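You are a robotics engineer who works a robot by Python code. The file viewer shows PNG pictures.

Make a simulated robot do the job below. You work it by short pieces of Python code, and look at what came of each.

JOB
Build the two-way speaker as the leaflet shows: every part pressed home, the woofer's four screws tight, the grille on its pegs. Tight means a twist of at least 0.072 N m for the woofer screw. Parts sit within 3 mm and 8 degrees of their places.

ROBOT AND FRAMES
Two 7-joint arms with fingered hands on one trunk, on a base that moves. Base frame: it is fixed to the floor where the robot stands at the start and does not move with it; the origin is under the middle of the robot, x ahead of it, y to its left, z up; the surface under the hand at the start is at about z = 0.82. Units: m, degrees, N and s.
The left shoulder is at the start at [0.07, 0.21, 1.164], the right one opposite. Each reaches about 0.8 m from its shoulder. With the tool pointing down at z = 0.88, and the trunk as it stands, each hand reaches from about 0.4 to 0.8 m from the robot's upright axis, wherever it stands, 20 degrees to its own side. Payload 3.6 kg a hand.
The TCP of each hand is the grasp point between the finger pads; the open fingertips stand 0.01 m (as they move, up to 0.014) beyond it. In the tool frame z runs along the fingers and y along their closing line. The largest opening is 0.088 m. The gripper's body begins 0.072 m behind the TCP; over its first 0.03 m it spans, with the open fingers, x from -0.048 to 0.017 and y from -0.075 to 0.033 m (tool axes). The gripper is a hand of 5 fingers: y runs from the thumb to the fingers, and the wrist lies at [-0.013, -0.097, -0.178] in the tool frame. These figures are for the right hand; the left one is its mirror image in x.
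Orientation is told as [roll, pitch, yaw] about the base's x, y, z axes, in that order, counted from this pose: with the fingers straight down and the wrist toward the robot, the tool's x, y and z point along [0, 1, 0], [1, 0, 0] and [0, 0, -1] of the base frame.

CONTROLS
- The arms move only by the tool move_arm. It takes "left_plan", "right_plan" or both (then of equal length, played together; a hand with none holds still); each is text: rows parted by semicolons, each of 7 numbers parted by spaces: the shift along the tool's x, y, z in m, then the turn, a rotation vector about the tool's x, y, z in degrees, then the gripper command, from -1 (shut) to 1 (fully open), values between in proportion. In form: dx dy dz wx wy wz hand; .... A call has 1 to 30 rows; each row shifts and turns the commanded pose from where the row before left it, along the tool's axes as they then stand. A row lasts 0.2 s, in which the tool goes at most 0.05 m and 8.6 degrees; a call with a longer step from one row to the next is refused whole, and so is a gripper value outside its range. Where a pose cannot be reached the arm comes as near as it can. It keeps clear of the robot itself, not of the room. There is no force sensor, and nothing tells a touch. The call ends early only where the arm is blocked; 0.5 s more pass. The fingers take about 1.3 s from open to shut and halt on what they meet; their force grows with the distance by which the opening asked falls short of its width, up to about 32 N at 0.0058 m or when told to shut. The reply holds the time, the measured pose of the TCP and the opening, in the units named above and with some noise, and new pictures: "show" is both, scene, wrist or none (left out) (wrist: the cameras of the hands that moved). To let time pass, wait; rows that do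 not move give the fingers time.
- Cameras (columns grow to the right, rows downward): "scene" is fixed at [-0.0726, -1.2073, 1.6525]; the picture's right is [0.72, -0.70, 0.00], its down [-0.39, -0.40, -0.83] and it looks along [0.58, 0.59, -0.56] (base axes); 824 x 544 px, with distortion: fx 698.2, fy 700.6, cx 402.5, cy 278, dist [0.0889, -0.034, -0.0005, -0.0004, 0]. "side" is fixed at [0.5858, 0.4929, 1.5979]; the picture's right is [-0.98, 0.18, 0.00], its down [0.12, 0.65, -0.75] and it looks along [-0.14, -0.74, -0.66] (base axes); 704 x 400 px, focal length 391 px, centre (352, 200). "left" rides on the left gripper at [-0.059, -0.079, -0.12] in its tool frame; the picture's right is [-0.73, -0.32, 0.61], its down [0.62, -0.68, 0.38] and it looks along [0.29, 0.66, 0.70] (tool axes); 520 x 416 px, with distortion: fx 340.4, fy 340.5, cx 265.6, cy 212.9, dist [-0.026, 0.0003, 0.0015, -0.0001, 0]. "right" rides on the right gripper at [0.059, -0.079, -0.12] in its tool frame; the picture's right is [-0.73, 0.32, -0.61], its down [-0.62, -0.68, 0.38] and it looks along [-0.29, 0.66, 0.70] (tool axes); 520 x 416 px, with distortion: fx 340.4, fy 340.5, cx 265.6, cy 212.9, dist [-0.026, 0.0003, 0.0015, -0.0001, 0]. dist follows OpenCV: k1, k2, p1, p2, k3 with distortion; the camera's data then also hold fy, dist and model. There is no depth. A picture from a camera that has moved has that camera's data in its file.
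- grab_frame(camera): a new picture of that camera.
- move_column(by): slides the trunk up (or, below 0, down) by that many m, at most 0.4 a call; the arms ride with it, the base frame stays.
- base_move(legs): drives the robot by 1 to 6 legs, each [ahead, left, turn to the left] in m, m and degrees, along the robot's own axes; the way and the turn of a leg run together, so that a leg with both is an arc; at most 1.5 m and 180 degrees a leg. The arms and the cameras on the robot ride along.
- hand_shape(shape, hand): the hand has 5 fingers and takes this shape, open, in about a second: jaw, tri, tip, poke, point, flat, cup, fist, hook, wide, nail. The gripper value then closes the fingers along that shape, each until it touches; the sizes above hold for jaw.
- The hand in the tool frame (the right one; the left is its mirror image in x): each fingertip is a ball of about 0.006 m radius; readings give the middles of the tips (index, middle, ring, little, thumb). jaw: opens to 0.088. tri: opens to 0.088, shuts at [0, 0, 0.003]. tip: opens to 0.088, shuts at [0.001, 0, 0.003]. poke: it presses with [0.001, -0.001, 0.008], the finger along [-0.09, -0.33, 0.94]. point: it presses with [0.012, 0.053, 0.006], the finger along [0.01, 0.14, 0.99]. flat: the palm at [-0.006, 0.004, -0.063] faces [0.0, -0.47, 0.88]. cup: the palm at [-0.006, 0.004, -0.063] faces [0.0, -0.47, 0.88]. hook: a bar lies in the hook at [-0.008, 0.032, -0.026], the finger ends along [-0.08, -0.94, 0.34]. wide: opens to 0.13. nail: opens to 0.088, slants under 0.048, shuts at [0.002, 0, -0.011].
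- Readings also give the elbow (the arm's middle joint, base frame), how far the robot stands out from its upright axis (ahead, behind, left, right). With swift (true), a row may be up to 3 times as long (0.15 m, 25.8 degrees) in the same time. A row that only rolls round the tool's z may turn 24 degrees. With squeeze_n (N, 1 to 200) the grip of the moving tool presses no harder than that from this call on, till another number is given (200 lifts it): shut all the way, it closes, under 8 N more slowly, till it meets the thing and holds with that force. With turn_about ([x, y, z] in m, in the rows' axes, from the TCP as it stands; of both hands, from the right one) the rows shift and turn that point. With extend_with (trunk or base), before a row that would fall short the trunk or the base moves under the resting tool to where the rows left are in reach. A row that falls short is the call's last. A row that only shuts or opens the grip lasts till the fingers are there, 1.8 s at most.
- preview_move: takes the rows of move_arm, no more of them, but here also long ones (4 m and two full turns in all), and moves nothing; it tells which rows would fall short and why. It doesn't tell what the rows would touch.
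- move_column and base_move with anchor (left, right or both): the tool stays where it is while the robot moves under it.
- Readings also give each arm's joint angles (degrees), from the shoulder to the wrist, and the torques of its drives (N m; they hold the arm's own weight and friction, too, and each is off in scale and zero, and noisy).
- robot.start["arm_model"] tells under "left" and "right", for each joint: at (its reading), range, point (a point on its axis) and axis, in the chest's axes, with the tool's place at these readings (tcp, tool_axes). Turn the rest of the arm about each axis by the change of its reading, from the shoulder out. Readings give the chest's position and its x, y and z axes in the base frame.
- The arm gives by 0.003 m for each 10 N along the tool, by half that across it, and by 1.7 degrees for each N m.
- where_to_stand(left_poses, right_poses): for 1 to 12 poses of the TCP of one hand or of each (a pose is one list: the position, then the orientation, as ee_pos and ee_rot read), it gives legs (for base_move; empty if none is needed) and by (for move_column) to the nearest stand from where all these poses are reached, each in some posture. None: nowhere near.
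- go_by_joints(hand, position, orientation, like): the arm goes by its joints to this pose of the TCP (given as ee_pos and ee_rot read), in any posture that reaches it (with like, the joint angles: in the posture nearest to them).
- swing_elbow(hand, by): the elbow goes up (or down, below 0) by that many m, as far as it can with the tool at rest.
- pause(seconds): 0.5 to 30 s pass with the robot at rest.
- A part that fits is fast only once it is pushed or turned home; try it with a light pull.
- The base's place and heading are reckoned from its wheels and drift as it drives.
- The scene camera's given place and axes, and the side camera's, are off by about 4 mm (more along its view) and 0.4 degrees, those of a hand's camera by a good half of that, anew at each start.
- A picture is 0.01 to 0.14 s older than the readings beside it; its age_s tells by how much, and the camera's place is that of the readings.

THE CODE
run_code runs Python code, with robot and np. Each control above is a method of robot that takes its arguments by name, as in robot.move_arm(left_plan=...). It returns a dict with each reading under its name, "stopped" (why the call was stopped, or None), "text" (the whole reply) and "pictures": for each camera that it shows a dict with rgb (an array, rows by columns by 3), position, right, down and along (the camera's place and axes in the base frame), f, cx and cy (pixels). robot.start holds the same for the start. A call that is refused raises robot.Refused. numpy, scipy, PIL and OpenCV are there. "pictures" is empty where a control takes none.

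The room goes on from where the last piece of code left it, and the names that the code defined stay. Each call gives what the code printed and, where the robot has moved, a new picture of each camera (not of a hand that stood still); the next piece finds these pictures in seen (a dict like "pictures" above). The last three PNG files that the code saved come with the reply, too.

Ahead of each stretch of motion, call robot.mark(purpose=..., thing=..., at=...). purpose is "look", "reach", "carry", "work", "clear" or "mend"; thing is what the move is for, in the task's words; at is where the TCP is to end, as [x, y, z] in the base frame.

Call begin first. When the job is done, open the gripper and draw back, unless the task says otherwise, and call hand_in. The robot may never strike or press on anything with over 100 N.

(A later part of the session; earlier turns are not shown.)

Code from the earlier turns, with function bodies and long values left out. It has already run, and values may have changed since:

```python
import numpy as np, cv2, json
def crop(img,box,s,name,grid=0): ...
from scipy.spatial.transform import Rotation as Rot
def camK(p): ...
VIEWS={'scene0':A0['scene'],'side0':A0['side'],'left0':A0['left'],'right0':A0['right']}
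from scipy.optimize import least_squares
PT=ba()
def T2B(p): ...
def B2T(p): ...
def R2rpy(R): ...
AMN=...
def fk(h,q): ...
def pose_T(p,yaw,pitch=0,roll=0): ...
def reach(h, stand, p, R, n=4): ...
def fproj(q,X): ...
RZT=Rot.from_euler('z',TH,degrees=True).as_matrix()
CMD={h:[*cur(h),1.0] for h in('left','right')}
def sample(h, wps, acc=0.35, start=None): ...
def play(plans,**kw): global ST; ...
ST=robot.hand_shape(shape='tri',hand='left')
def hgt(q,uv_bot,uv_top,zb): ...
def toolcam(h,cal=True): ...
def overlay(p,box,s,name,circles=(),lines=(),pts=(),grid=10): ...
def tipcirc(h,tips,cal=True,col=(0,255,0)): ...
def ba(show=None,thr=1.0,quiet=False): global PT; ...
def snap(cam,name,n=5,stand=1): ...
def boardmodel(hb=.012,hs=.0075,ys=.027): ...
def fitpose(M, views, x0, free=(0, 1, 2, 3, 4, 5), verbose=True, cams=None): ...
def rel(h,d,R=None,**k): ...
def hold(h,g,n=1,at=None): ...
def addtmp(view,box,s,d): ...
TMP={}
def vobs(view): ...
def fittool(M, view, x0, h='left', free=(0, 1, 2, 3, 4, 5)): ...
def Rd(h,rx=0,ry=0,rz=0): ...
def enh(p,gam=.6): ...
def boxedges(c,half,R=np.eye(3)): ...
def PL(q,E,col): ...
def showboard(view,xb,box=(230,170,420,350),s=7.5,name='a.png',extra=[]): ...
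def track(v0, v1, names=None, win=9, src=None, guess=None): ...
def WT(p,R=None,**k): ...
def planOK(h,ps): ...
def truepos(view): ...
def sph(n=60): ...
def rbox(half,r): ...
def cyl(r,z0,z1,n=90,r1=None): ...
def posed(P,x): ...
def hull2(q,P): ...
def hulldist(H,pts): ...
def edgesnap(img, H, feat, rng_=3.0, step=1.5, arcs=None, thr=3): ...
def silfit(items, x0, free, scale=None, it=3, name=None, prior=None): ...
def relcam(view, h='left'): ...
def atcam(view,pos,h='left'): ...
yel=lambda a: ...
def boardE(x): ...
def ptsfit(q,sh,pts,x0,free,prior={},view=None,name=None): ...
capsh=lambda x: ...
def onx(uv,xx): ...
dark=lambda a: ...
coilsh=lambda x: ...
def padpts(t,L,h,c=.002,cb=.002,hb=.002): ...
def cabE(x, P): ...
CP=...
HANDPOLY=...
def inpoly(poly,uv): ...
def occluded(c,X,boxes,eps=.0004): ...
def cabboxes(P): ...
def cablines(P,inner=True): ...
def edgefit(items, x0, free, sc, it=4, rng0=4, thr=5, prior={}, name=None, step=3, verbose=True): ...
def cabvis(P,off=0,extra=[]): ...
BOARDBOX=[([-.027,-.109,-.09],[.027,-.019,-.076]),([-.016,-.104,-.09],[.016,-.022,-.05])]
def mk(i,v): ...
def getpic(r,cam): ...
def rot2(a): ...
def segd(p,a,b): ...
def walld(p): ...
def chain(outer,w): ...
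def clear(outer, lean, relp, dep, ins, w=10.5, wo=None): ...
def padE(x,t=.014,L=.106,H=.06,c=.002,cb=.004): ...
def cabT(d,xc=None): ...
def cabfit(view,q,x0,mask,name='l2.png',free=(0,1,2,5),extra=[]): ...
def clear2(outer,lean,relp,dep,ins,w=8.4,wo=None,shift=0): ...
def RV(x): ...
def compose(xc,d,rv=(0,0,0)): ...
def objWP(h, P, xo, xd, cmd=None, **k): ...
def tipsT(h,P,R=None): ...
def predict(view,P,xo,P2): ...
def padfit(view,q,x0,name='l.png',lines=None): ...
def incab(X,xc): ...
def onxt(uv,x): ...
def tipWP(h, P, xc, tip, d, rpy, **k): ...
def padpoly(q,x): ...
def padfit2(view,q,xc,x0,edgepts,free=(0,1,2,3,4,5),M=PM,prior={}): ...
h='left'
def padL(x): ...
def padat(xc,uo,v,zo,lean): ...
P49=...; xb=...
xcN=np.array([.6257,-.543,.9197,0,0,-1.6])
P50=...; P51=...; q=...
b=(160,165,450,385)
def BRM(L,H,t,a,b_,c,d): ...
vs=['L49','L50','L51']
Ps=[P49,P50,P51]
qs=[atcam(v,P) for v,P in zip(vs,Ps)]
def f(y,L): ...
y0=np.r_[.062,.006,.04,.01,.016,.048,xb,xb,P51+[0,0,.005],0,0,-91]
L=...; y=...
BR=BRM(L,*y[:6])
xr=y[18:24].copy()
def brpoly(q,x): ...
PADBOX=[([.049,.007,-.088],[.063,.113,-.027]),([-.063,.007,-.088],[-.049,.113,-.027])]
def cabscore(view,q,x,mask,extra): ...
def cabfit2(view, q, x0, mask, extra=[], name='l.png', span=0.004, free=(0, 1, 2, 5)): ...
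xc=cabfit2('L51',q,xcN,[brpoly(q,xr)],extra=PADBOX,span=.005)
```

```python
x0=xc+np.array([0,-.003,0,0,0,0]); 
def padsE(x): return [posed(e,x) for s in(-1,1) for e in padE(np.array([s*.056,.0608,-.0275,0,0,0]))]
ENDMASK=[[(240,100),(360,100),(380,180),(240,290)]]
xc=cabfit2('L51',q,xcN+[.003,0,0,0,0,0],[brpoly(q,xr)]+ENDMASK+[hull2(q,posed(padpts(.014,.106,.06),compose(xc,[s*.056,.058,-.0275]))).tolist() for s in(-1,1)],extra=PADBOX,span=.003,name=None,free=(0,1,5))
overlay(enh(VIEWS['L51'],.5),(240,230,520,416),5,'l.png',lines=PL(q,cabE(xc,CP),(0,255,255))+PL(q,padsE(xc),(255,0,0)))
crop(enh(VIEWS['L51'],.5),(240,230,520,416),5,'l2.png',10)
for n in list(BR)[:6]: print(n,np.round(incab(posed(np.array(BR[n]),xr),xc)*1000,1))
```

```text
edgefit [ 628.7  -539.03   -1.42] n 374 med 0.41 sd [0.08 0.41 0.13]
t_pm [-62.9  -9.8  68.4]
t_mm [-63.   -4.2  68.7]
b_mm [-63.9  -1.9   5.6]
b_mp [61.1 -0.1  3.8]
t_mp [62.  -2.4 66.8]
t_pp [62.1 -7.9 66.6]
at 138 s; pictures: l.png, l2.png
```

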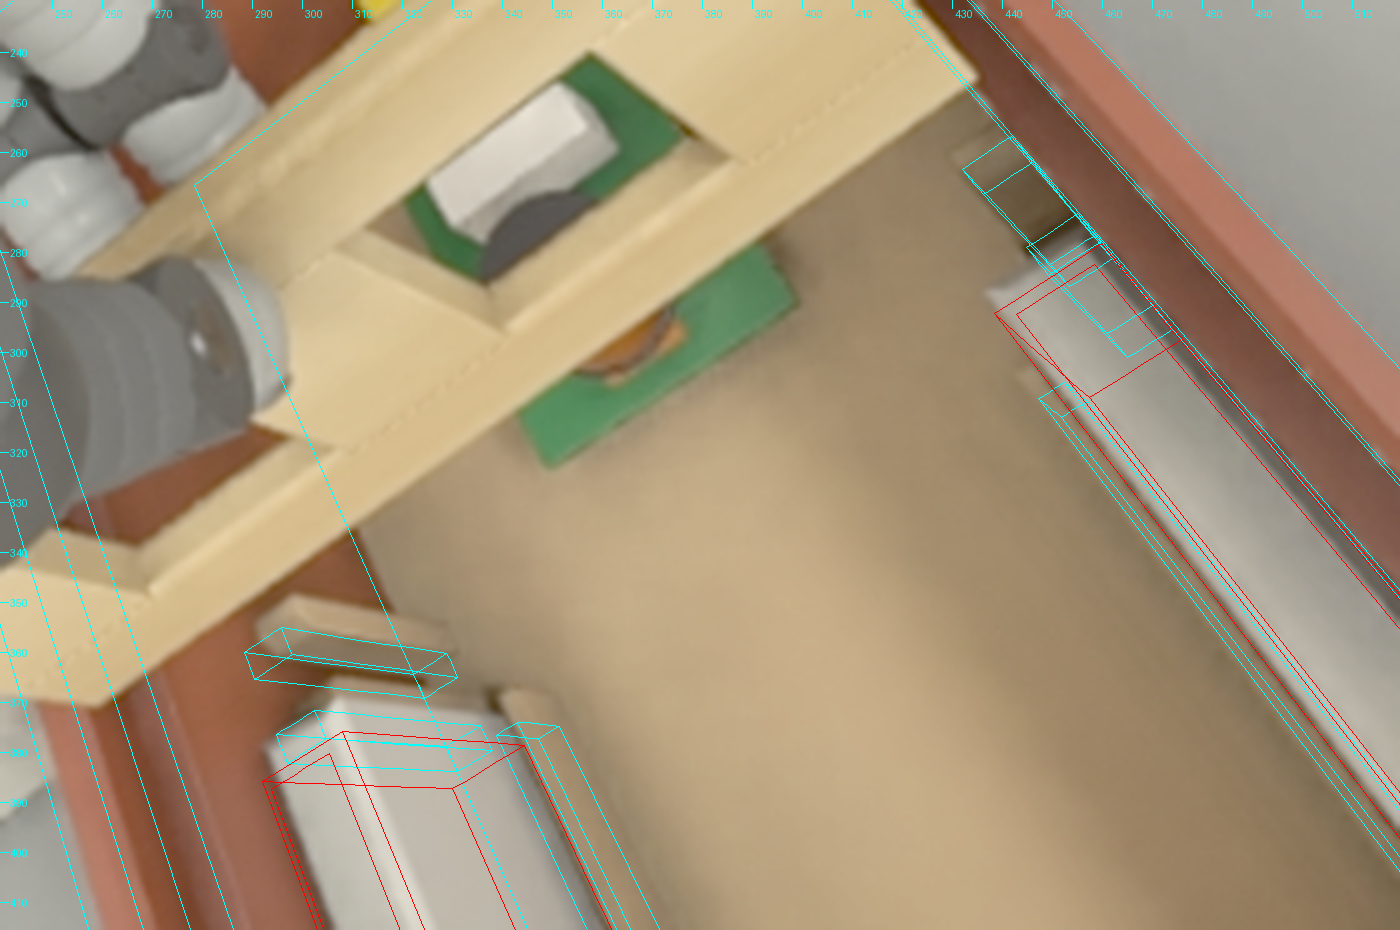

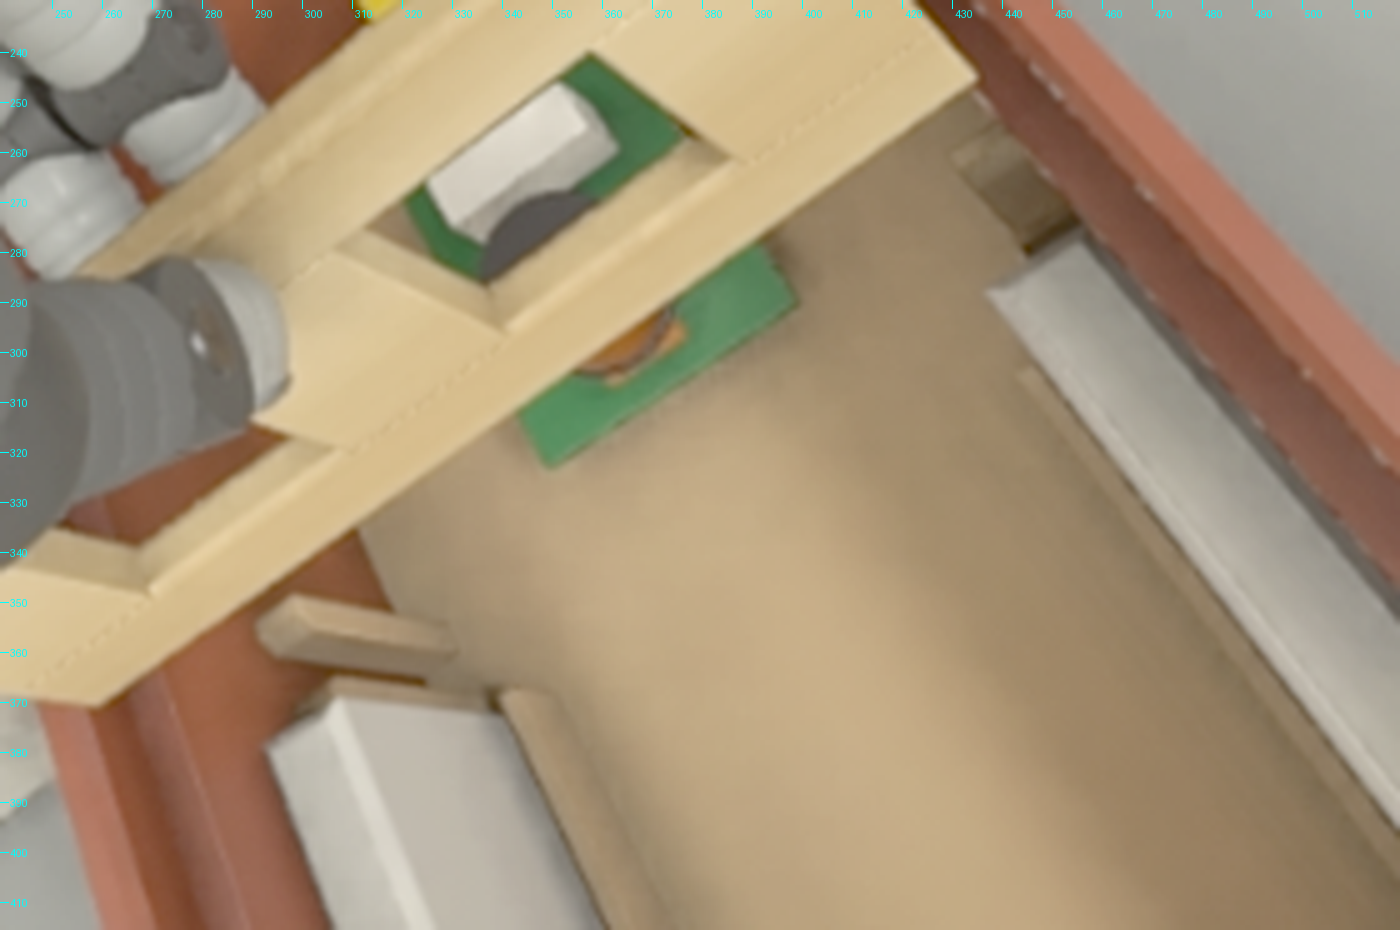

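```python
b=(240,230,520,416)
CM={'rf_t':[.0555,-.011,-.039],'rn_t':[-.0555,-.011,-.039],'rf_b':[.0555,-.011,-.088],'rf_b2':[.0555,-.007,-.088],'cf':[.0475,.0065,-.0735],'cn':[-.0445,.0065,-.0735]}
addtmp('L51',b,5,{'rf_t':(295,595),'rn_t':(952,155),'rf_b':(447,630),'rf_b2':(457,655),'cf':(500,690),'cn':(1018,372)})
xc=np.array([.6286,-.543,.9195,0,0,-1.45])
xc=fitpose(CM,['L51'],xc,free=(1,),cams=[q]); fitpose(CM,['L51'],xc,free=(0,1,2,5),cams=[q])
BR=BRM(.1245,.0628,.0056,.040,.011,.0147,.0472); xr=fitpose(BR,['L51'],xr,cams=[q])
for n in list(BR)[:6]: print(n,np.round(incab(posed(np.array(BR[n]),xr),xc)*1000,1))
def brat(xc,du,v,zb): return compose(xc,[du,v,zb+.065],[0,0,-90])
w1=objWP(h,P51,xr,brat(xc,0,-.003,.0005),v=.03,b=.002)
w2=objWP(h,P51,xr,brat(xc,0,-.003,-.006),v=.04)
print(np.round(B2T(w2['p']-CMD[h][0])*1000,1),R2rpy(RZT.T@w2['R']))
ps=sample(h,[w1,w2],acc=.15); print(len(ps),planOK(h,ps))
play({h:ps})
snap('left','L52'); P52=truepos('L52'); q=atcam('L52',P52)
xr2=predict('L51',P51,xr,P52)
xc2=cabfit2('L52',q,xc,[brpoly(q,xr2)]+ENDMASK+[hull2(q,posed(padpts(.014,.106,.06),compose(xc,[s*.056,.06,-.0275]))).tolist() for s in(-1,1)],extra=PADBOX,span=.002,name=None,free=(0,2,5))
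for n in list(BR)[:6]: print(n,np.round(incab(posed(np.array(BR[n]),xr2),xc2)*1000,1))
def brE(x): return padE(x,t=.0056,L=.1245,H=.0628,c=0,cb=0)
overlay(enh(VIEWS['L52'],.5),(160,150,520,416),3.9,'l.png',lines=PL(q,cabE(xc2,CP),(0,255,255))+PL(q,brE(xr2),(255,0,0)))
```

```text
['L51'] pose [ 0.6286 -0.5429  0.9195] [ 0.    0.   -1.45] rms 1.33 sd [0.56] [('rf_t', [-2.0, 1.3]), ('rn_t', [-1.6, 0.0]), ('cf', [-1.6, 3.0])]
['L51'] pose [ 0.6286 -0.5438  0.9166] [ 0.    0.   -1.55] rms 0.95 sd [1.04 1.28 2.84 0.56] [('rn_t', [-1.2, 0.2]), ('rf_b', [0.7, -1.0]), ('rf_b2', [0.8, -1.4]), ('cf', [-0.6, 1.9]), ('cn', [1.0, -0.2])]
['L51'] pose [ 0.6278 -0.5448  0.9892] [  1.07   2.3  -90.54] rms 0.43 sd [0.1  0.21 0.33 0.24 0.21 0.17] [('w2', [0.6, 1.0]), ('w4', [1.0, 0.4])]
t_pm [-62.9  -5.7  70.5]
t_mm [-63.   -0.2  70.7]
b_mm [-63.9   2.2   7.9]
b_mp [60.6  4.2  6.2]
t_mp [61.5  1.8 69. ]
t_pp [61.6 -3.8 68.8]
[  0.7  -1.2 -10.7] [  0.8269  -2.1232 -92.5147]
4 True
TEXT: ["left joints allow a turn about the tool's z of: [30.0, -130.0]"]
left t 139.3 T [ 0.6249 -0.5454  0.974 ] rpy [  1.   -1.9 -92.5] err mm [-3.2  2.2  0. ] deg [ 0.2 -0.2  0. ] w 0.0034 chest 1.1653 
   q [89.8, 5.7, -92.6, 63.2, 116.1, -56.3, -43.9] 
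   tq [20.44, 0.32, 4.59, -0.02, 0.23, 0.53, 0.13] stopped None
L52 tool by cam pose [ 0.6248 -0.545   0.9753] minus cmd [-3.3  2.6  1.3] [ 0.23 -0.16 -0.01]
edgefit [626.89 918.99  -1.48] n 472 med 0.29 sd [0.06 0.34 0.12]
t_pm [-62.4  -3.9  60.1]
t_mm [-62.4   1.7  60.1]
b_mm [-62.4   1.7  -2.7]
b_mp [62.1  1.8 -2.7]
t_mp [62.1  1.8 60.1]
t_pp [62.1 -3.8 60.1]
at 139 s; pictures: scene, left, side, l.png
```

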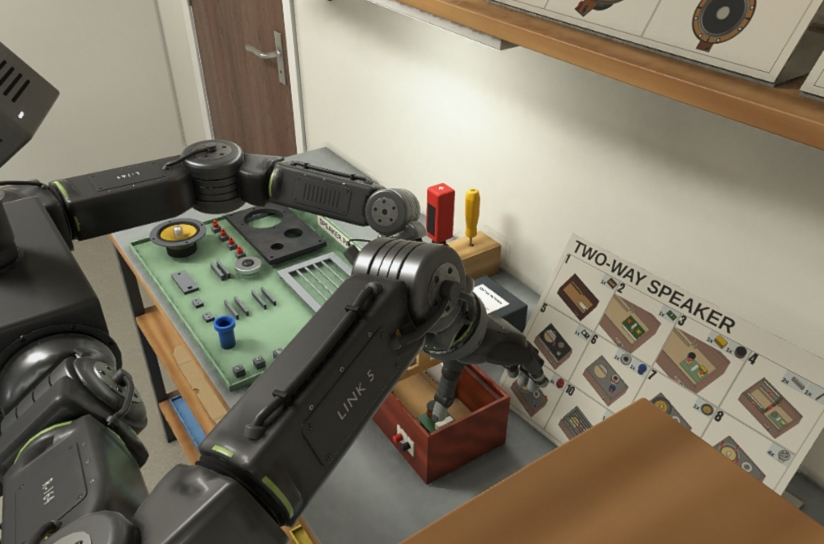

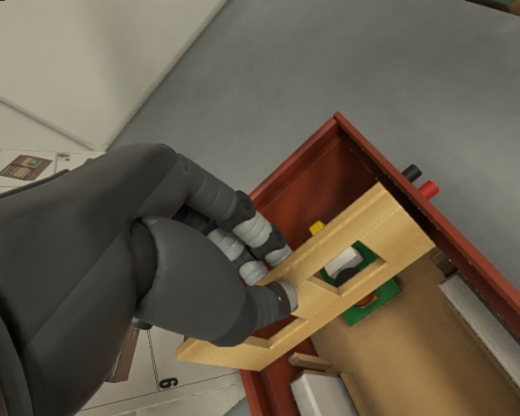

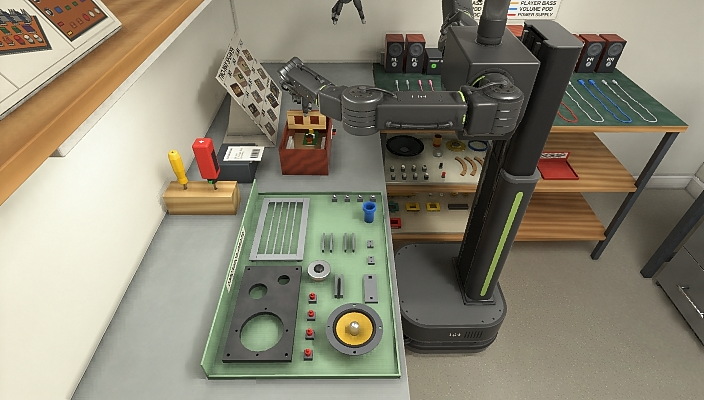

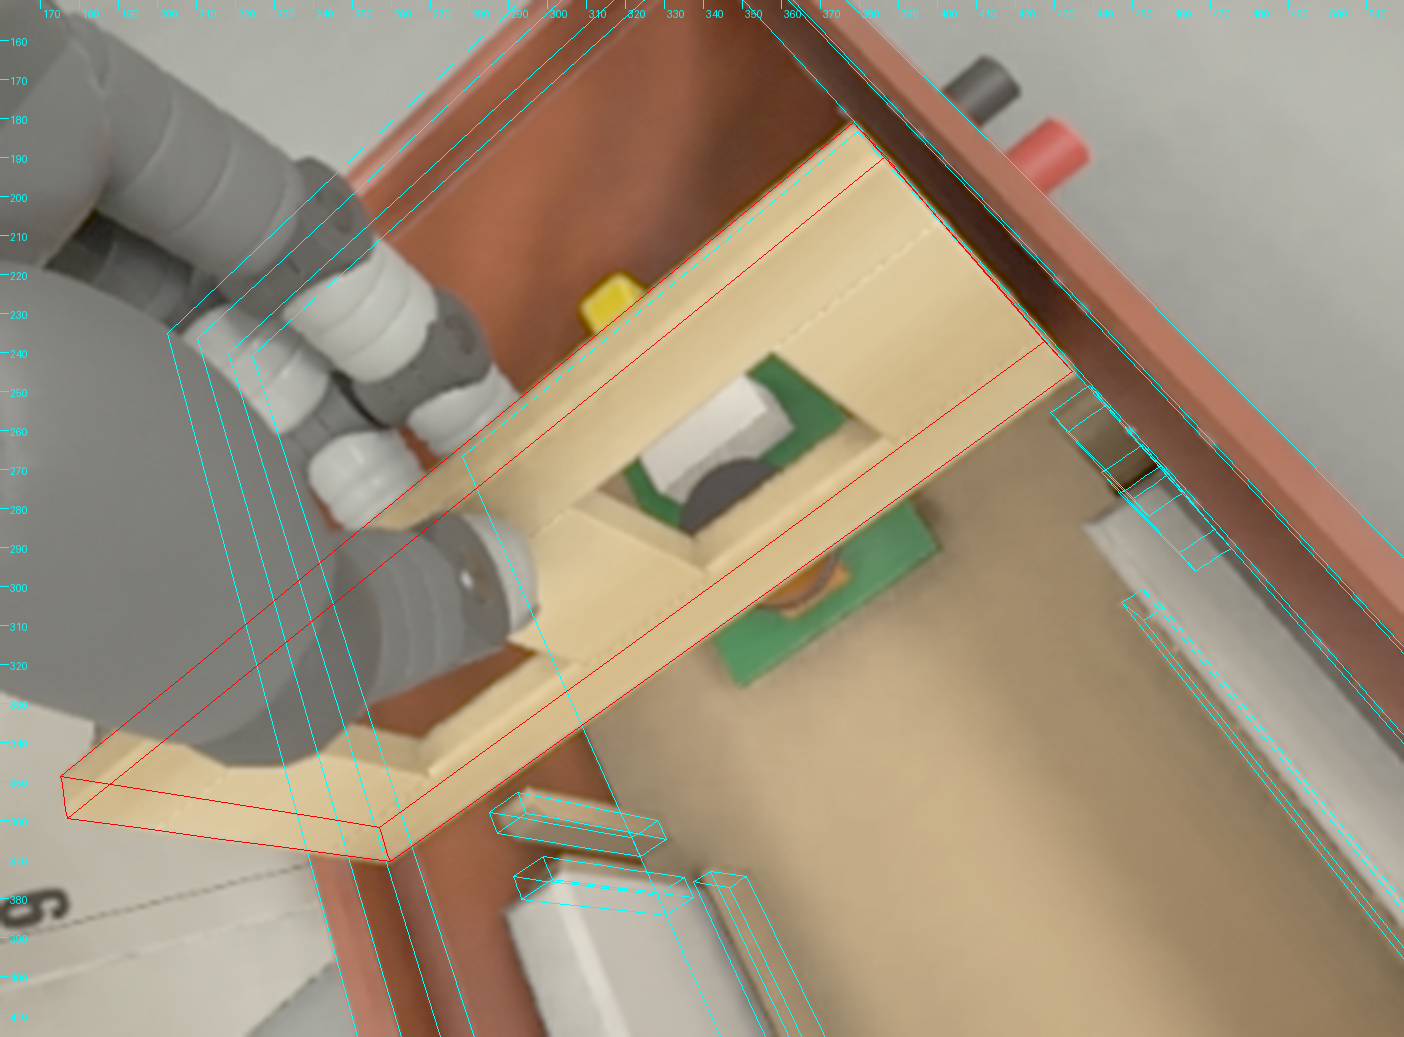

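```python
w2=objWP(h,P52,xr2,brat(xc2,0,-.003,-.032),v=.035)
ps=sample(h,[w2],acc=.15); print(len(ps),np.round(B2T(w2['p']-CMD[h][0])*1000,1))
play({h:ps})
snap('left','L53'); P53=truepos('L53'); q=atcam('L53',P53)
xr3=predict('L52',P52,xr2,P53)
xc3=cabfit2('L53',q,xc2,[brpoly(q,xr3)]+[[(220,50),(360,50),(380,150),(220,270)]]+[hull2(q,posed(padpts(.014,.106,.06),compose(xc,[s*.056,.06,-.0275]))).tolist() for s in(-1,1)],extra=PADBOX,span=.002,name=None,free=(0,2,5))
print(xc3)
for n in list(BR)[:6]: print(n,np.round(incab(posed(np.array(BR[n]),xr3),xc3)*1000,1))
overlay(enh(VIEWS['L53'],.5),(160,150,520,416),3.9,'l.png',lines=PL(q,cabE(xc3,CP),(0,255,255))+PL(q,brE(xr3),(255,0,0)))
crop(enh(VIEWS['L53'],.5),(240,220,480,410),5.6,'l2.png',10)
```

```text
6 [  0.1  -2.  -27.1]
TEXT: ["left joints allow a turn about the tool's z of: [30.0, -130.0]"]
left t 140.9 T [ 0.6257 -0.5467  0.9471] rpy [  0.9  -2.1 -92.5] err mm [-2.6  2.8  0.3] deg [ 0.  -0.1  0.1] w 0.0034 chest 1.1653 
   q [86.8, 5.0, -93.0, 62.0, 114.5, -54.7, -45.3] 
   tq [20.36, -0.24, 4.56, -0.08, 0.26, 0.43, 0.05] stopped None
L53 tool by cam pose [ 0.6259 -0.549   0.9463] minus cmd [-2.3  0.5 -0.6] [ 0.25 -0.29 -0.01]
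edgefit [627.62 918.51  -1.59] n 327 med 0.36 sd [0.07 0.25 0.16]
[ 0.6276 -0.5419  0.9185  0.      0.     -1.5927]
t_pm [-62.1  -8.6  32.7]
t_mm [-62.1  -3.   32.7]
b_mm [-62.1  -3.  -30.1]
b_mp [ 62.4  -2.7 -30.1]
t_mp [62.4 -2.7 32.7]
t_pp [62.4 -8.3 32.7]
at 141 s; pictures: scene, left, side, l.png, l2.png
```

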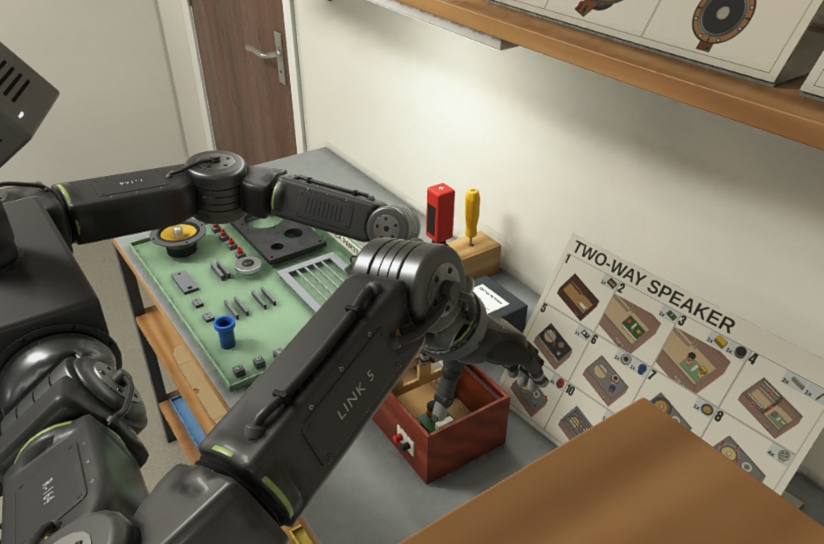

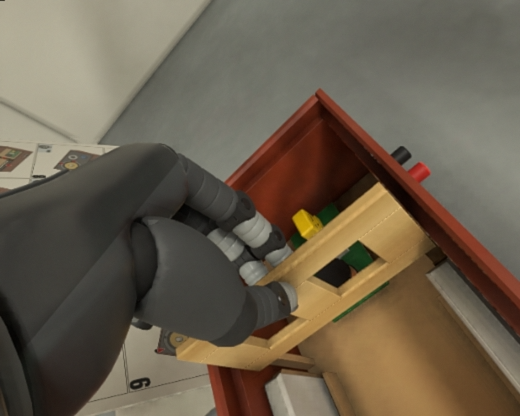

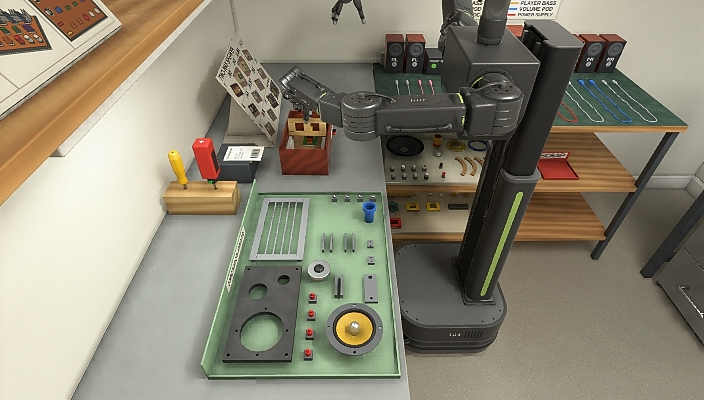

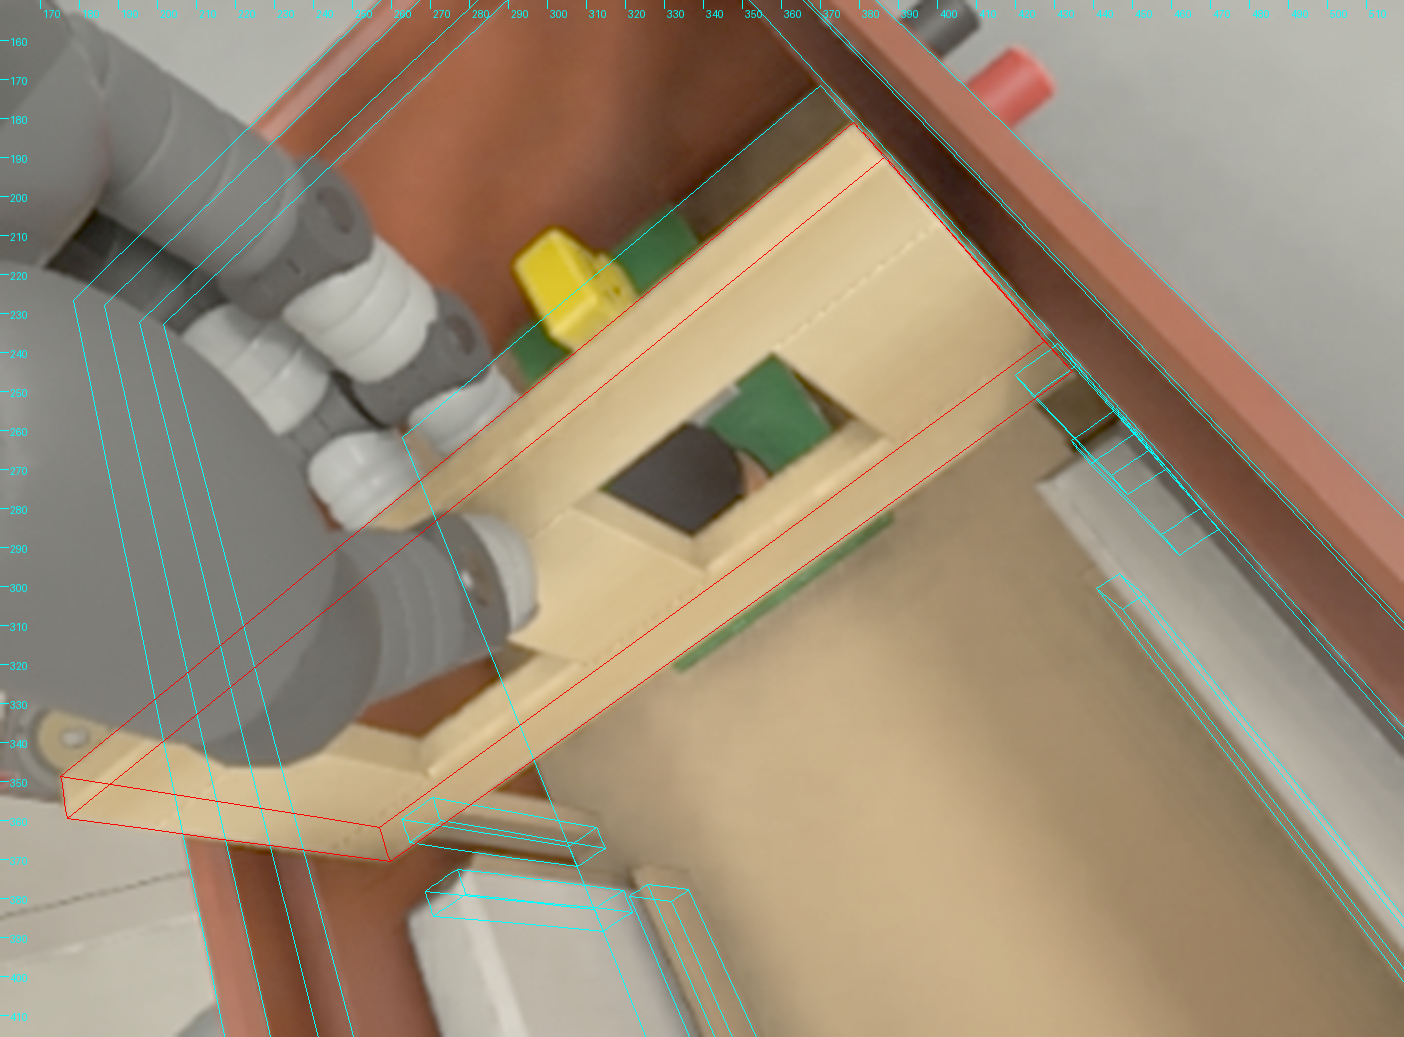

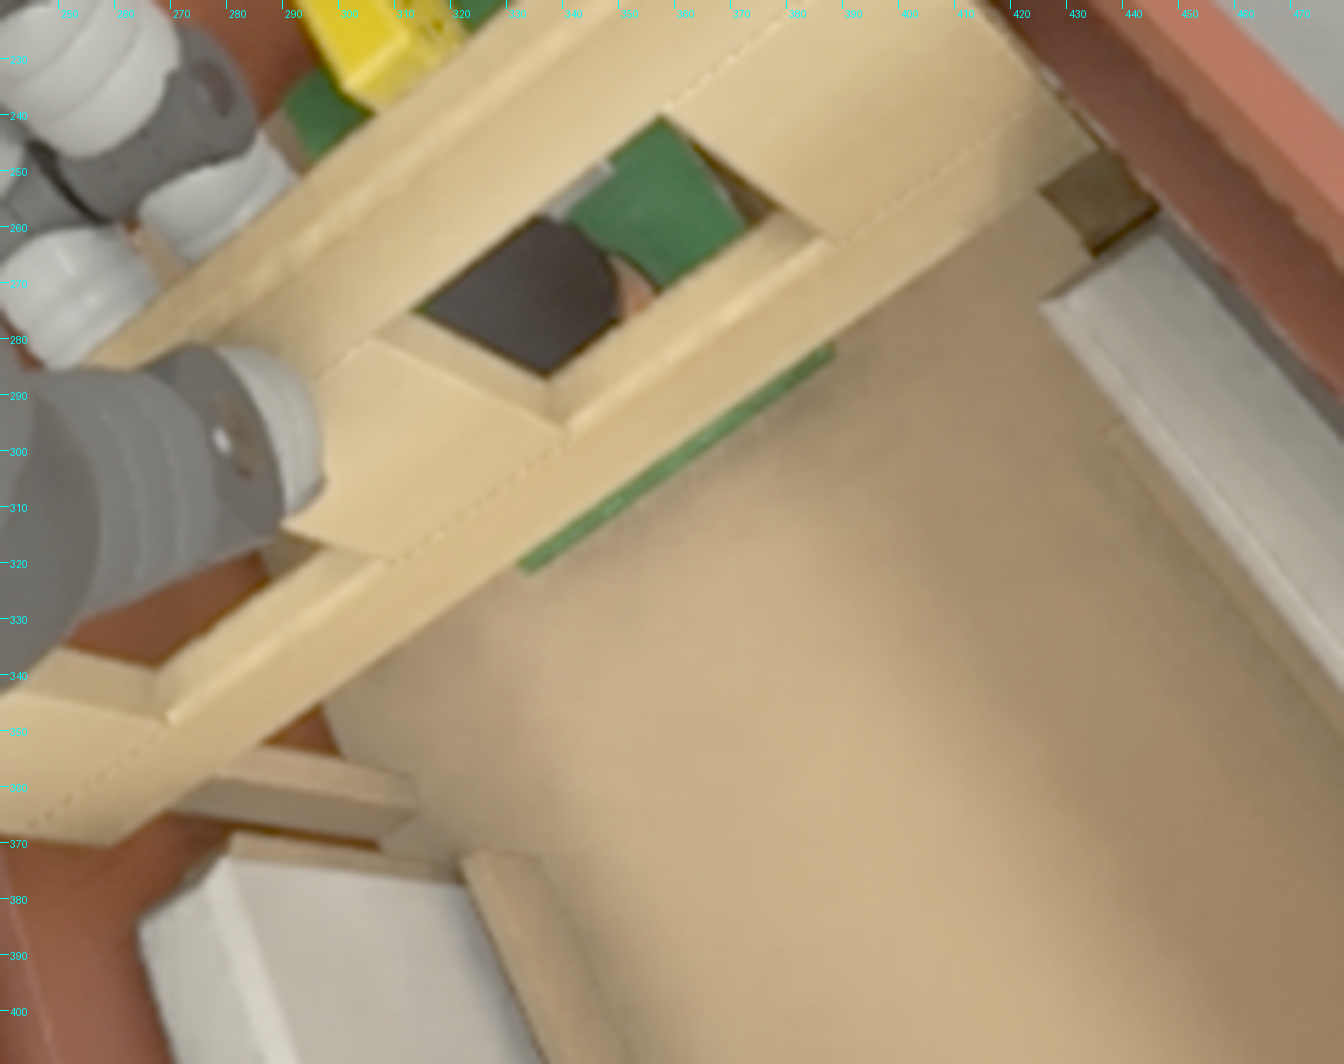

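```python
b=(240,220,480,410)
TMP['L53']={}
CM['rf2_t']=[.0555,.001,-.039]; CM['cf2']=[.0442,.0065,-.088]
addtmp('L53',b,5.6,{'rf_b':(408,776),'rf_b2':(419,805),'cf':(465,853),'rf2_t':(236,837),'cn':(1110,430),'cf2':(542,858)})
xc3=fitpose(CM,['L53'],xc3,free=(1,),cams=[q])
for n in list(BR)[2:4]: print(n,np.round(incab(posed(np.array(BR[n]),xr3),xc3)*1000,1))
w1=objWP(h,P53,xr3,brat(xc3,0,-.003,-.036),v=.02,b=.001)
w2=objWP(h,P53,xr3,brat(xc3,0,-.003,-.081),v=.04)
d=B2T(w2['p']-CMD[h][0])*1000; print(d)
if np.abs(d[:2]).max()<1.5:
    robot.mark(purpose='work',thing='brace',at=(w2['p']-[0,0,.007]).tolist())
    play({h:sample(h,[w1,w2],acc=.15)})
    snap('left','L54'); P54=truepos('L54'); q=atcam('L54',P54)
    xr4=predict('L53',P53,xr3,P54)
    overlay(enh(VIEWS['L54'],.5),(160,130,520,416),3.9,'l.png',lines=PL(q,brE(xr4),(255,0,0)))
```

```text
['L53'] pose [ 0.6276 -0.5442  0.9185] [ 0.    0.   -1.59] rms 1.84 sd [0.69] [('cf', [-2.7, 2.7]), ('rf2_t', [-4.4, -0.7]), ('cf2', [-2.0, 1.0])]
b_mm [-62.2  -0.6 -30.1]
b_mp [ 62.3  -0.4 -30.1]
[ -0.0731   0.3248 -48.658 ]
TEXT: ["left joints allow a turn about the tool's z of: [30.0, -30.0]"]
left t 142.8 T [ 0.6266 -0.5467  0.8984] rpy [  1.   -1.8 -92.6] err mm [-1.6  2.6  0.2] deg [ 0.3 -0.2  0.1] w 0.0034 chest 1.1653 
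   q [81.3, 3.9, -93.2, 59.1, 112.2, -52.4, -48.6] 
   tq [20.5, -1.27, 4.1, -0.08, 0.12, 0.66, 0.01] stopped None
L54 tool by cam pose [ 0.6267 -0.5476  0.9004] minus cmd [-1.5  1.7  2.2] [ 0.18 -0.26  0.13]
at 143 s; pictures: scene, left, side, l.png
```

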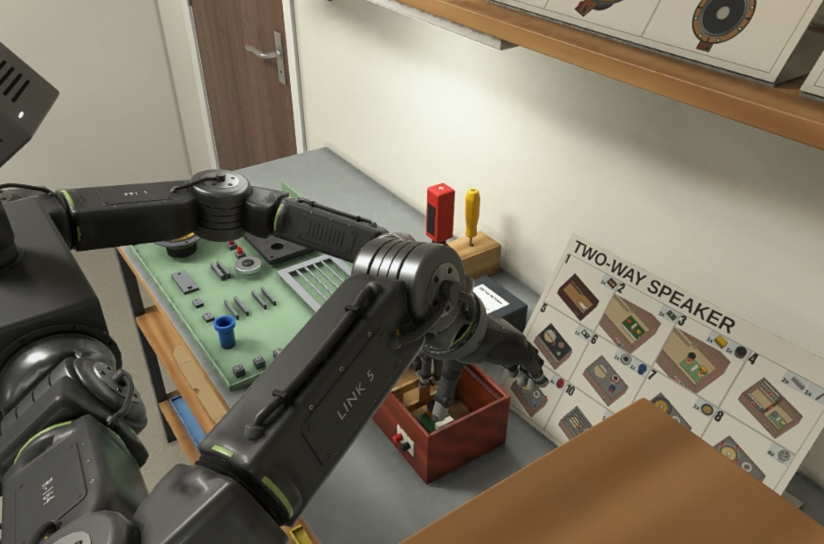

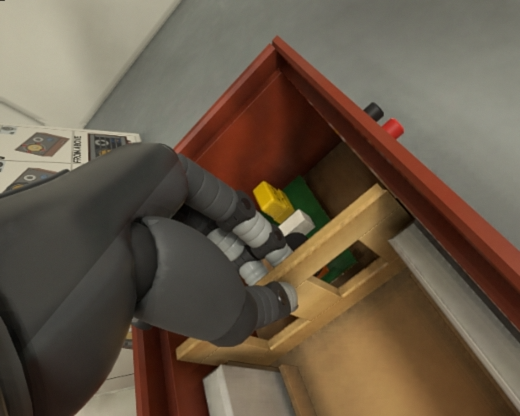

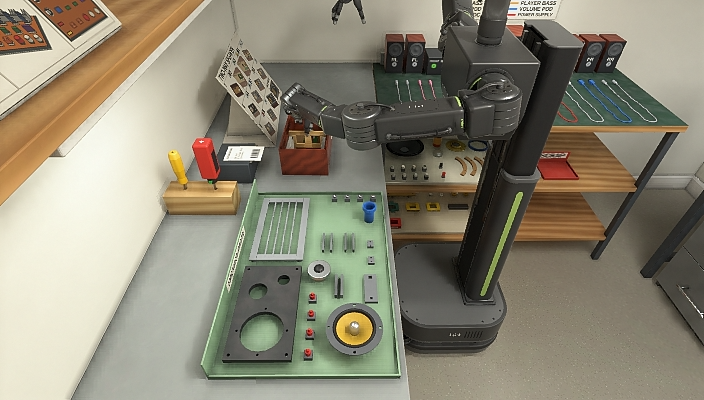

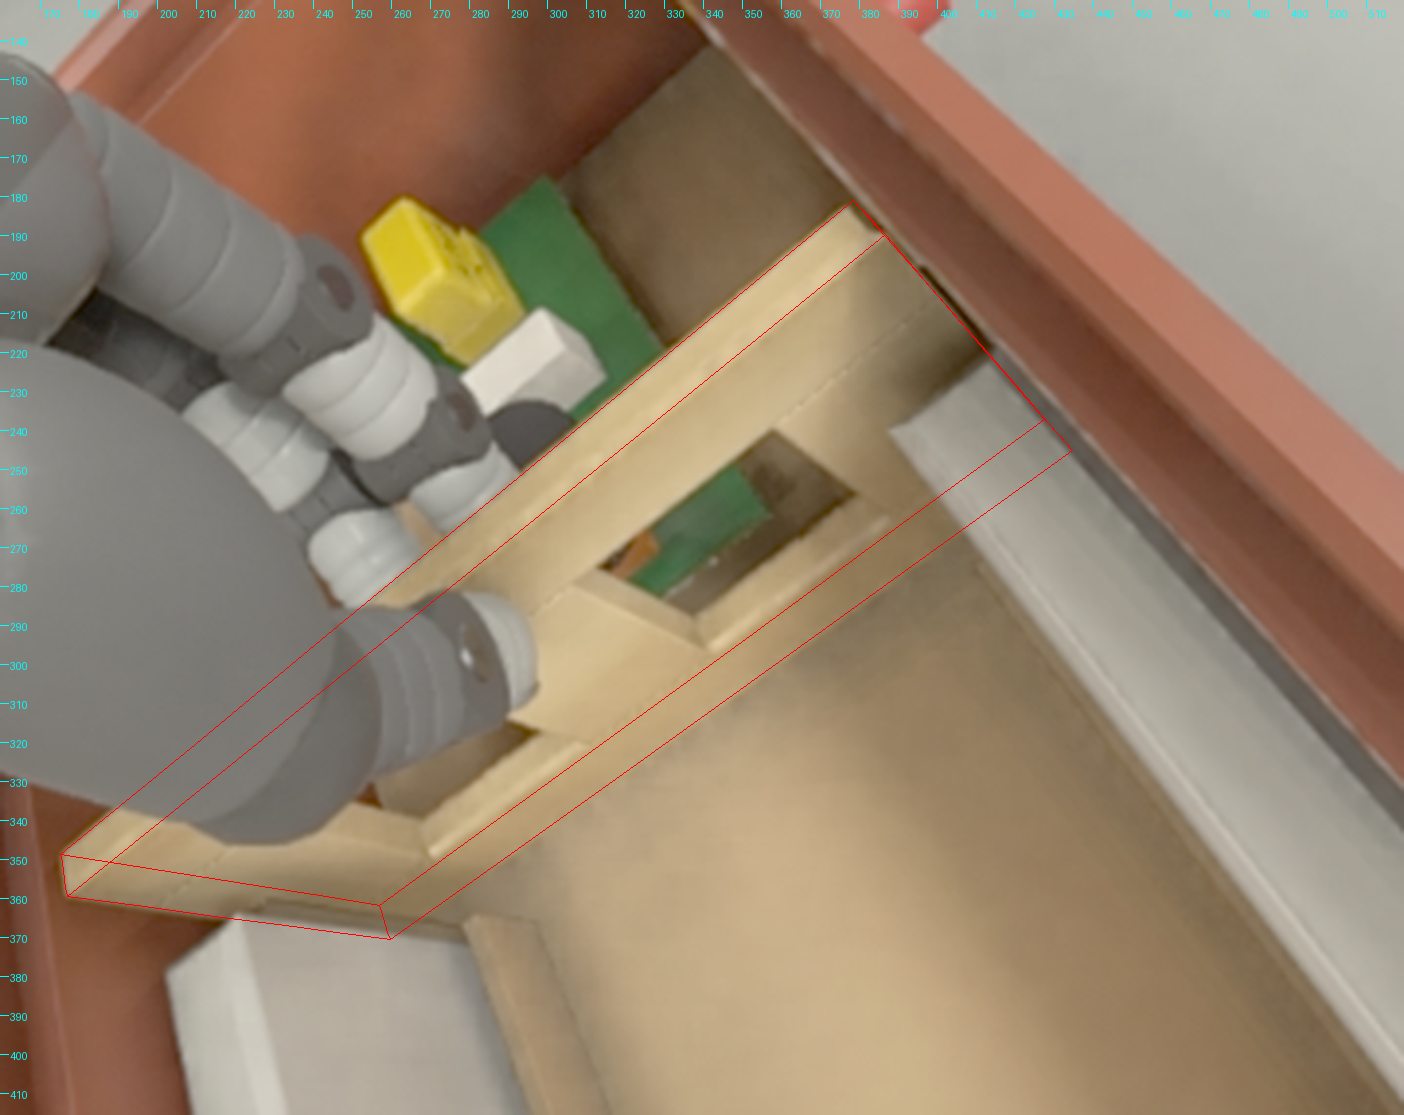

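```python
play({h:sample(h,[rel(h,[0,0,-.0135],v=.02)],acc=.15)},squeeze_n=20)
snap('left','L55'); P55=truepos('L55'); q=atcam('L55',P55)
xr5=predict('L53',P53,xr3,P55)
overlay(enh(VIEWS['L55'],.5),(160,130,520,416),3.9,'l.png',lines=PL(q,brE(xr5),(255,0,0))+PL(q,brE(brat(xc3,0,-.003,-.088)),(0,255,255)))
print(incab(xr5[:3],xc3))
```

```text
TEXT: ["left joints allow a turn about the tool's z of: [20.0, -20.0]"]
left t 143.9 T [ 0.6248 -0.5477  0.8888] rpy [  1.   -2.  -92.2] err mm [-3.4  1.6  4.1] deg [ 0.1 -0.2  0.5] w 0.0012 chest 1.1637 
   q [81.1, 3.6, -94.8, 58.4, 113.5, -50.9, -49.6] 
   tq [14.45, -1.63, 1.58, 0.12, -0.13, -0.43, -0.03] stopped None
L55 tool by cam pose [ 0.626  -0.5478  0.8896] minus cmd [-2.2  1.5  4.9] [ 0.12 -0.39  0.37]
[-0.0003 -0.0032 -0.0248]
at 144 s; pictures: scene, left, side, l.png
```

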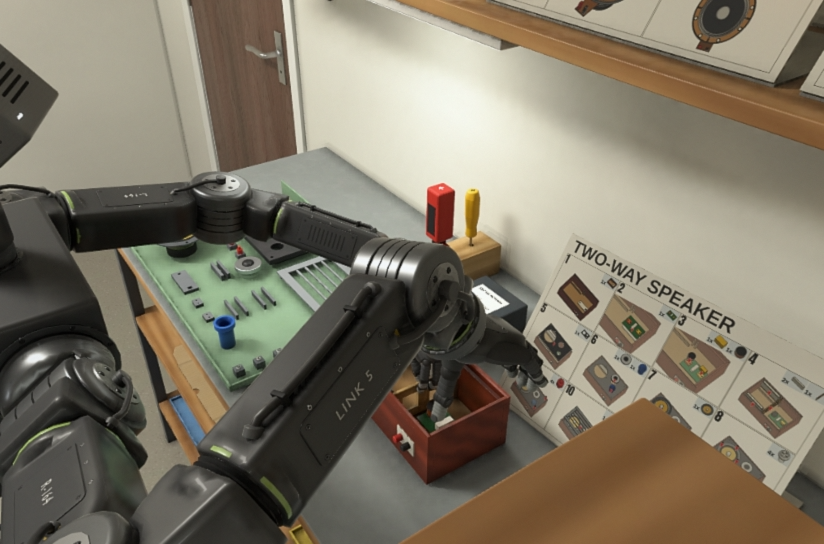

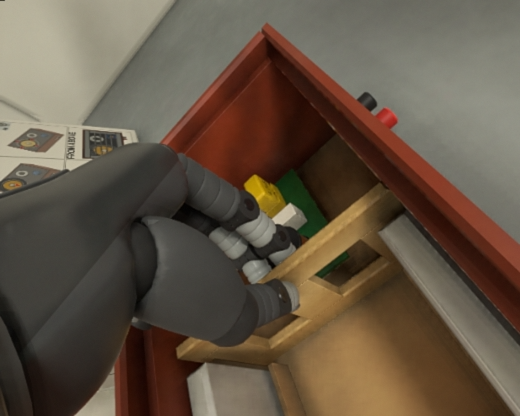

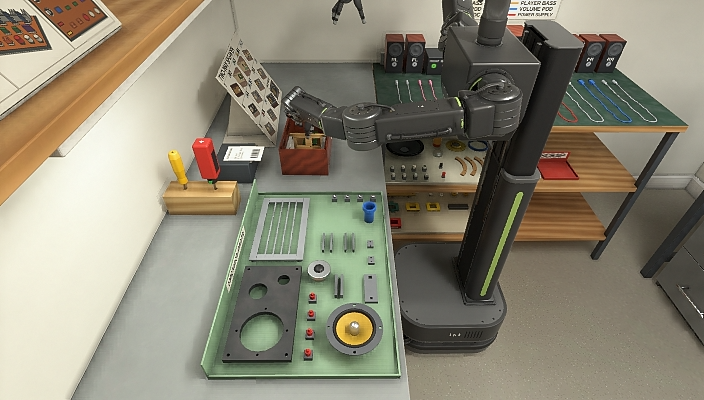

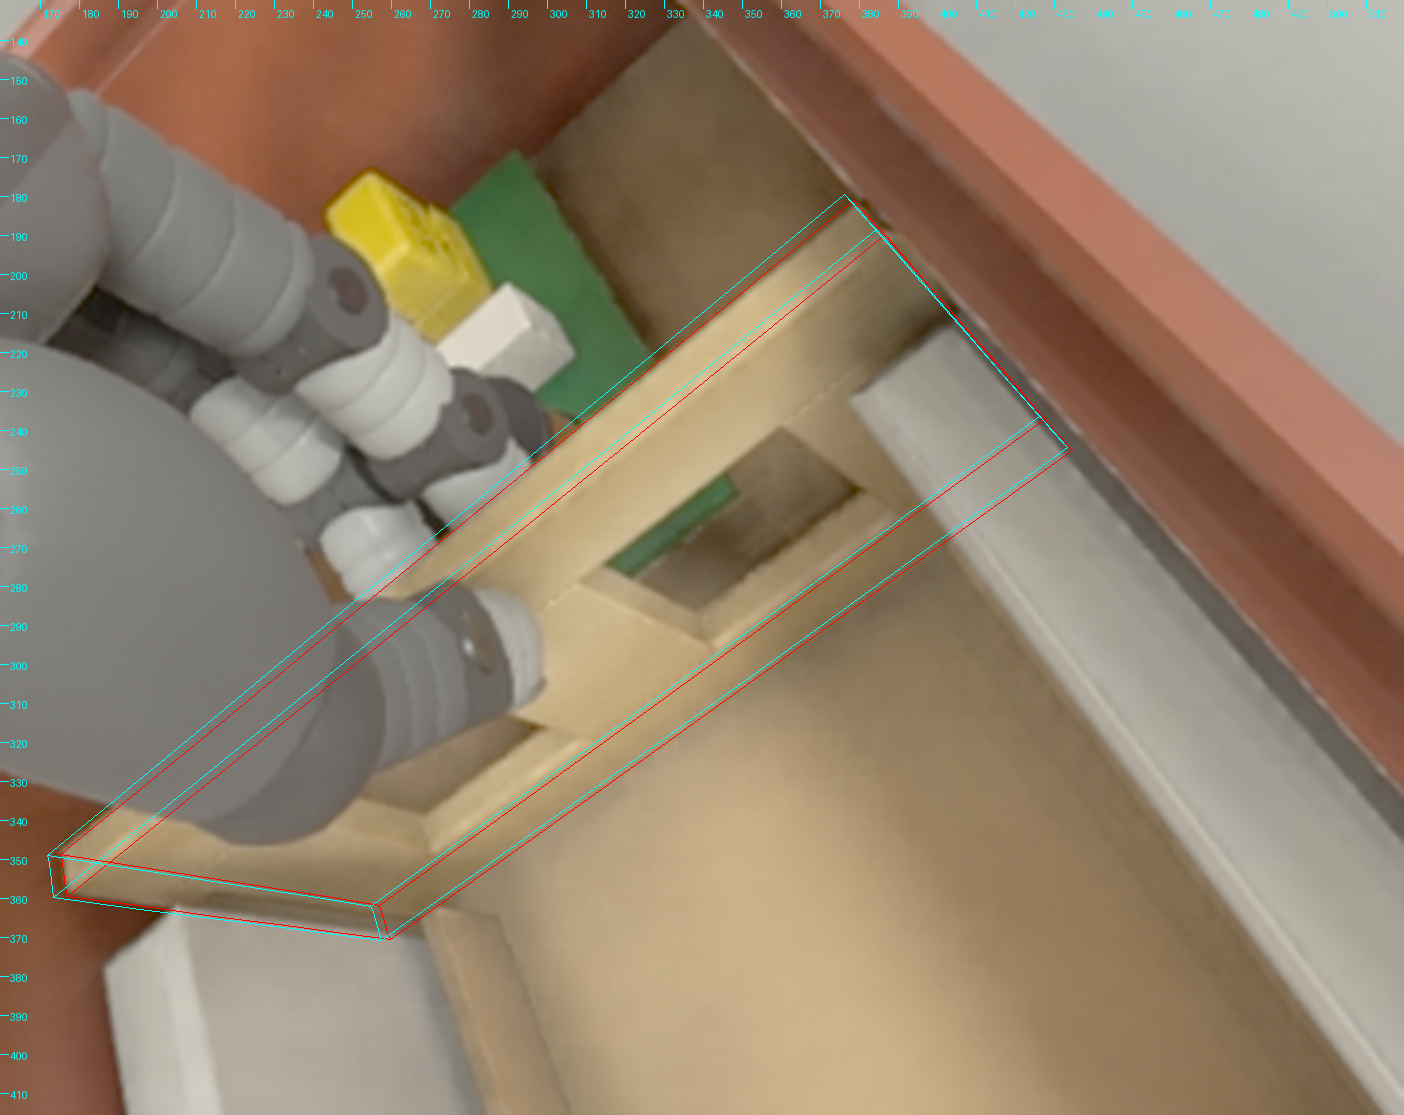

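```python
for n in PT:
    if n[:2] in('b_','bc','bp','bs','tw','w_','pe','po','s1','s2','s3','s4','g_','dr','ye','wb'): print(n,np.round(B2T(PT[n]),4))
print(B2T(ST['chest position']))
STAND=list(B2T(ST['chest position'])[:2])+[0.3,1.165]
def rc(p,yaw,pitch=0,roll=0,cz=1.165,h='left',st=None):
    st=STAND if st is None else st
    q,e=reach(h,[st[0],st[1],st[2],cz],*pose_T(p,yaw,pitch,roll)); return round(e*1000,1),np.round(q).astype(int).tolist()
for yaw in(-76,104,-103):
  for roll in(0,10,-10,18,-18):
    print(yaw,roll,[rc([.685,.088,.846],yaw,0,roll,cz)[0] for cz in(1.05,1.165)],[rc([.641,-.55,.917],yaw-1.5,0,roll,cz)[0] for cz in(1.05,1.165)])
m=AMN['left']; P_,R_,pts_,ax_=fk('left',[0,0,0,2,0,0,0]); print(np.round(pts_,3),P_)
```

```text
b_port [0.6398 0.0208 0.8488]
b_tw [0.6949 0.0519 0.8483]
bc_mm [ 0.6021 -0.0218  0.8481]
bc_mp [0.6017 0.2147 0.8465]
bc_pm [ 0.739  -0.0209  0.8478]
bp_mm [ 0.6126 -0.0112  0.8486]
bp_mp [0.6114 0.2048 0.8493]
bp_pm [ 0.7283 -0.0105  0.8491]
bp_pp [0.7274 0.2053 0.8496]
bs_mx [0.6168 0.152  0.8491]
bs_my [0.6699 0.0991 0.8489]
bs_px [0.7227 0.1525 0.8492]
bs_py [0.6697 0.2052 0.8491]
drv [ 0.8651 -0.2645  1.0469]
g_mm [ 0.6041 -0.2851  0.8366]
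g_mp [ 0.6034 -0.0506  0.8365]
g_pm [ 0.7392 -0.2841  0.8372]
g_pp [ 0.7379 -0.0499  0.8374]
peg1 [0.5697 0.198  0.8529]
peg2 [0.5699 0.1521 0.8523]
peg3 [0.5704 0.1064 0.8516]
peg4 [0.5703 0.0616 0.8517]
port [ 0.4317 -0.2037  0.8791]
s1 [ 0.5308 -0.2877  0.8414]
s2 [ 0.4924 -0.2877  0.8416]
s3 [ 0.4547 -0.2874  0.841 ]
s4 [ 0.4164 -0.2873  0.8409]
tw [ 0.5594 -0.0097  0.8511]
w_mx [0.4225 0.1593 0.8725]
w_my [0.4748 0.1051 0.8733]
w_px [0.528  0.1583 0.8739]
w_py [0.4758 0.212  0.8724]
wb_mm [0.4215 0.0258 0.8492]
wb_mp [0.4219 0.0358 0.8483]
wb_pm [0.4494 0.0261 0.8487]
wb_pp [0.4496 0.0363 0.8481]
wbb_mm [0.4217 0.026  0.8364]
wbb_mp [0.422  0.0363 0.8349]
yel [ 0.9469 -0.261   1.0172]
[ 0.0801 -0.4272  1.1637]
-76 0 [np.float64(65.7), np.float64(77.5)] [np.float64(0.0), np.float64(0.0)]
-76 10 [np.float64(35.2), np.float64(52.7)] [np.float64(0.0), np.float64(0.0)]
-76 -10 [np.float64(97.7), np.float64(104.1)] [np.float64(0.0), np.float64(0.0)]
-76 18 [np.float64(12.0), np.float64(28.9)] [np.float64(0.0), np.float64(0.0)]
-76 -18 [np.float64(124.0), np.float64(128.4)] [np.float64(0.0), np.float64(0.0)]
104 0 [np.float64(0.0), np.float64(3.1)] [np.float64(134.5), np.float64(111.0)]
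104 10 [np.float64(19.7), np.float64(37.8)] [np.float64(140.0), np.float64(125.7)]
104 -10 [np.float64(0.0), np.float64(0.0)] [np.float64(110.0), np.float64(100.7)]
104 18 [np.float64(46.0), np.float64(62.7)] [np.float64(156.5), np.float64(140.1)]
104 -18 [np.float64(0.0), np.float64(0.0)] [np.float64(102.7), np.float64(98.0)]
-103 0 [np.float64(109.0), np.float64(110.0)] [np.float64(0.0), np.float64(0.0)]
-103 10 [np.float64(85.5), np.float64(89.0)] [np.float64(0.0), np.float64(0.0)]
-103 -10 [np.float64(136.6), np.float64(133.5)] [np.float64(20.3), np.float64(18.3)]
-103 18 [np.float64(68.3), np.float64(74.3)] [np.float64(0.0), np.float64(0.0)]
-103 -18 [np.float64(161.6), np.float64(153.7)] [np.float64(45.9), np.float64(42.7)]
[[ 0.067  0.144  0.   ]
 [ 0.067  0.212 -0.   ]
 [ 0.068  0.212 -0.092]
 [ 0.097  0.211 -0.307]
 [ 0.072  0.211 -0.401]
 [ 0.079  0.211 -0.599]
 [ 0.081  0.211 -0.654]] [ 0.057   0.1981 -0.8001]
at 144 s; pictures: none, as the robot has not moved
```

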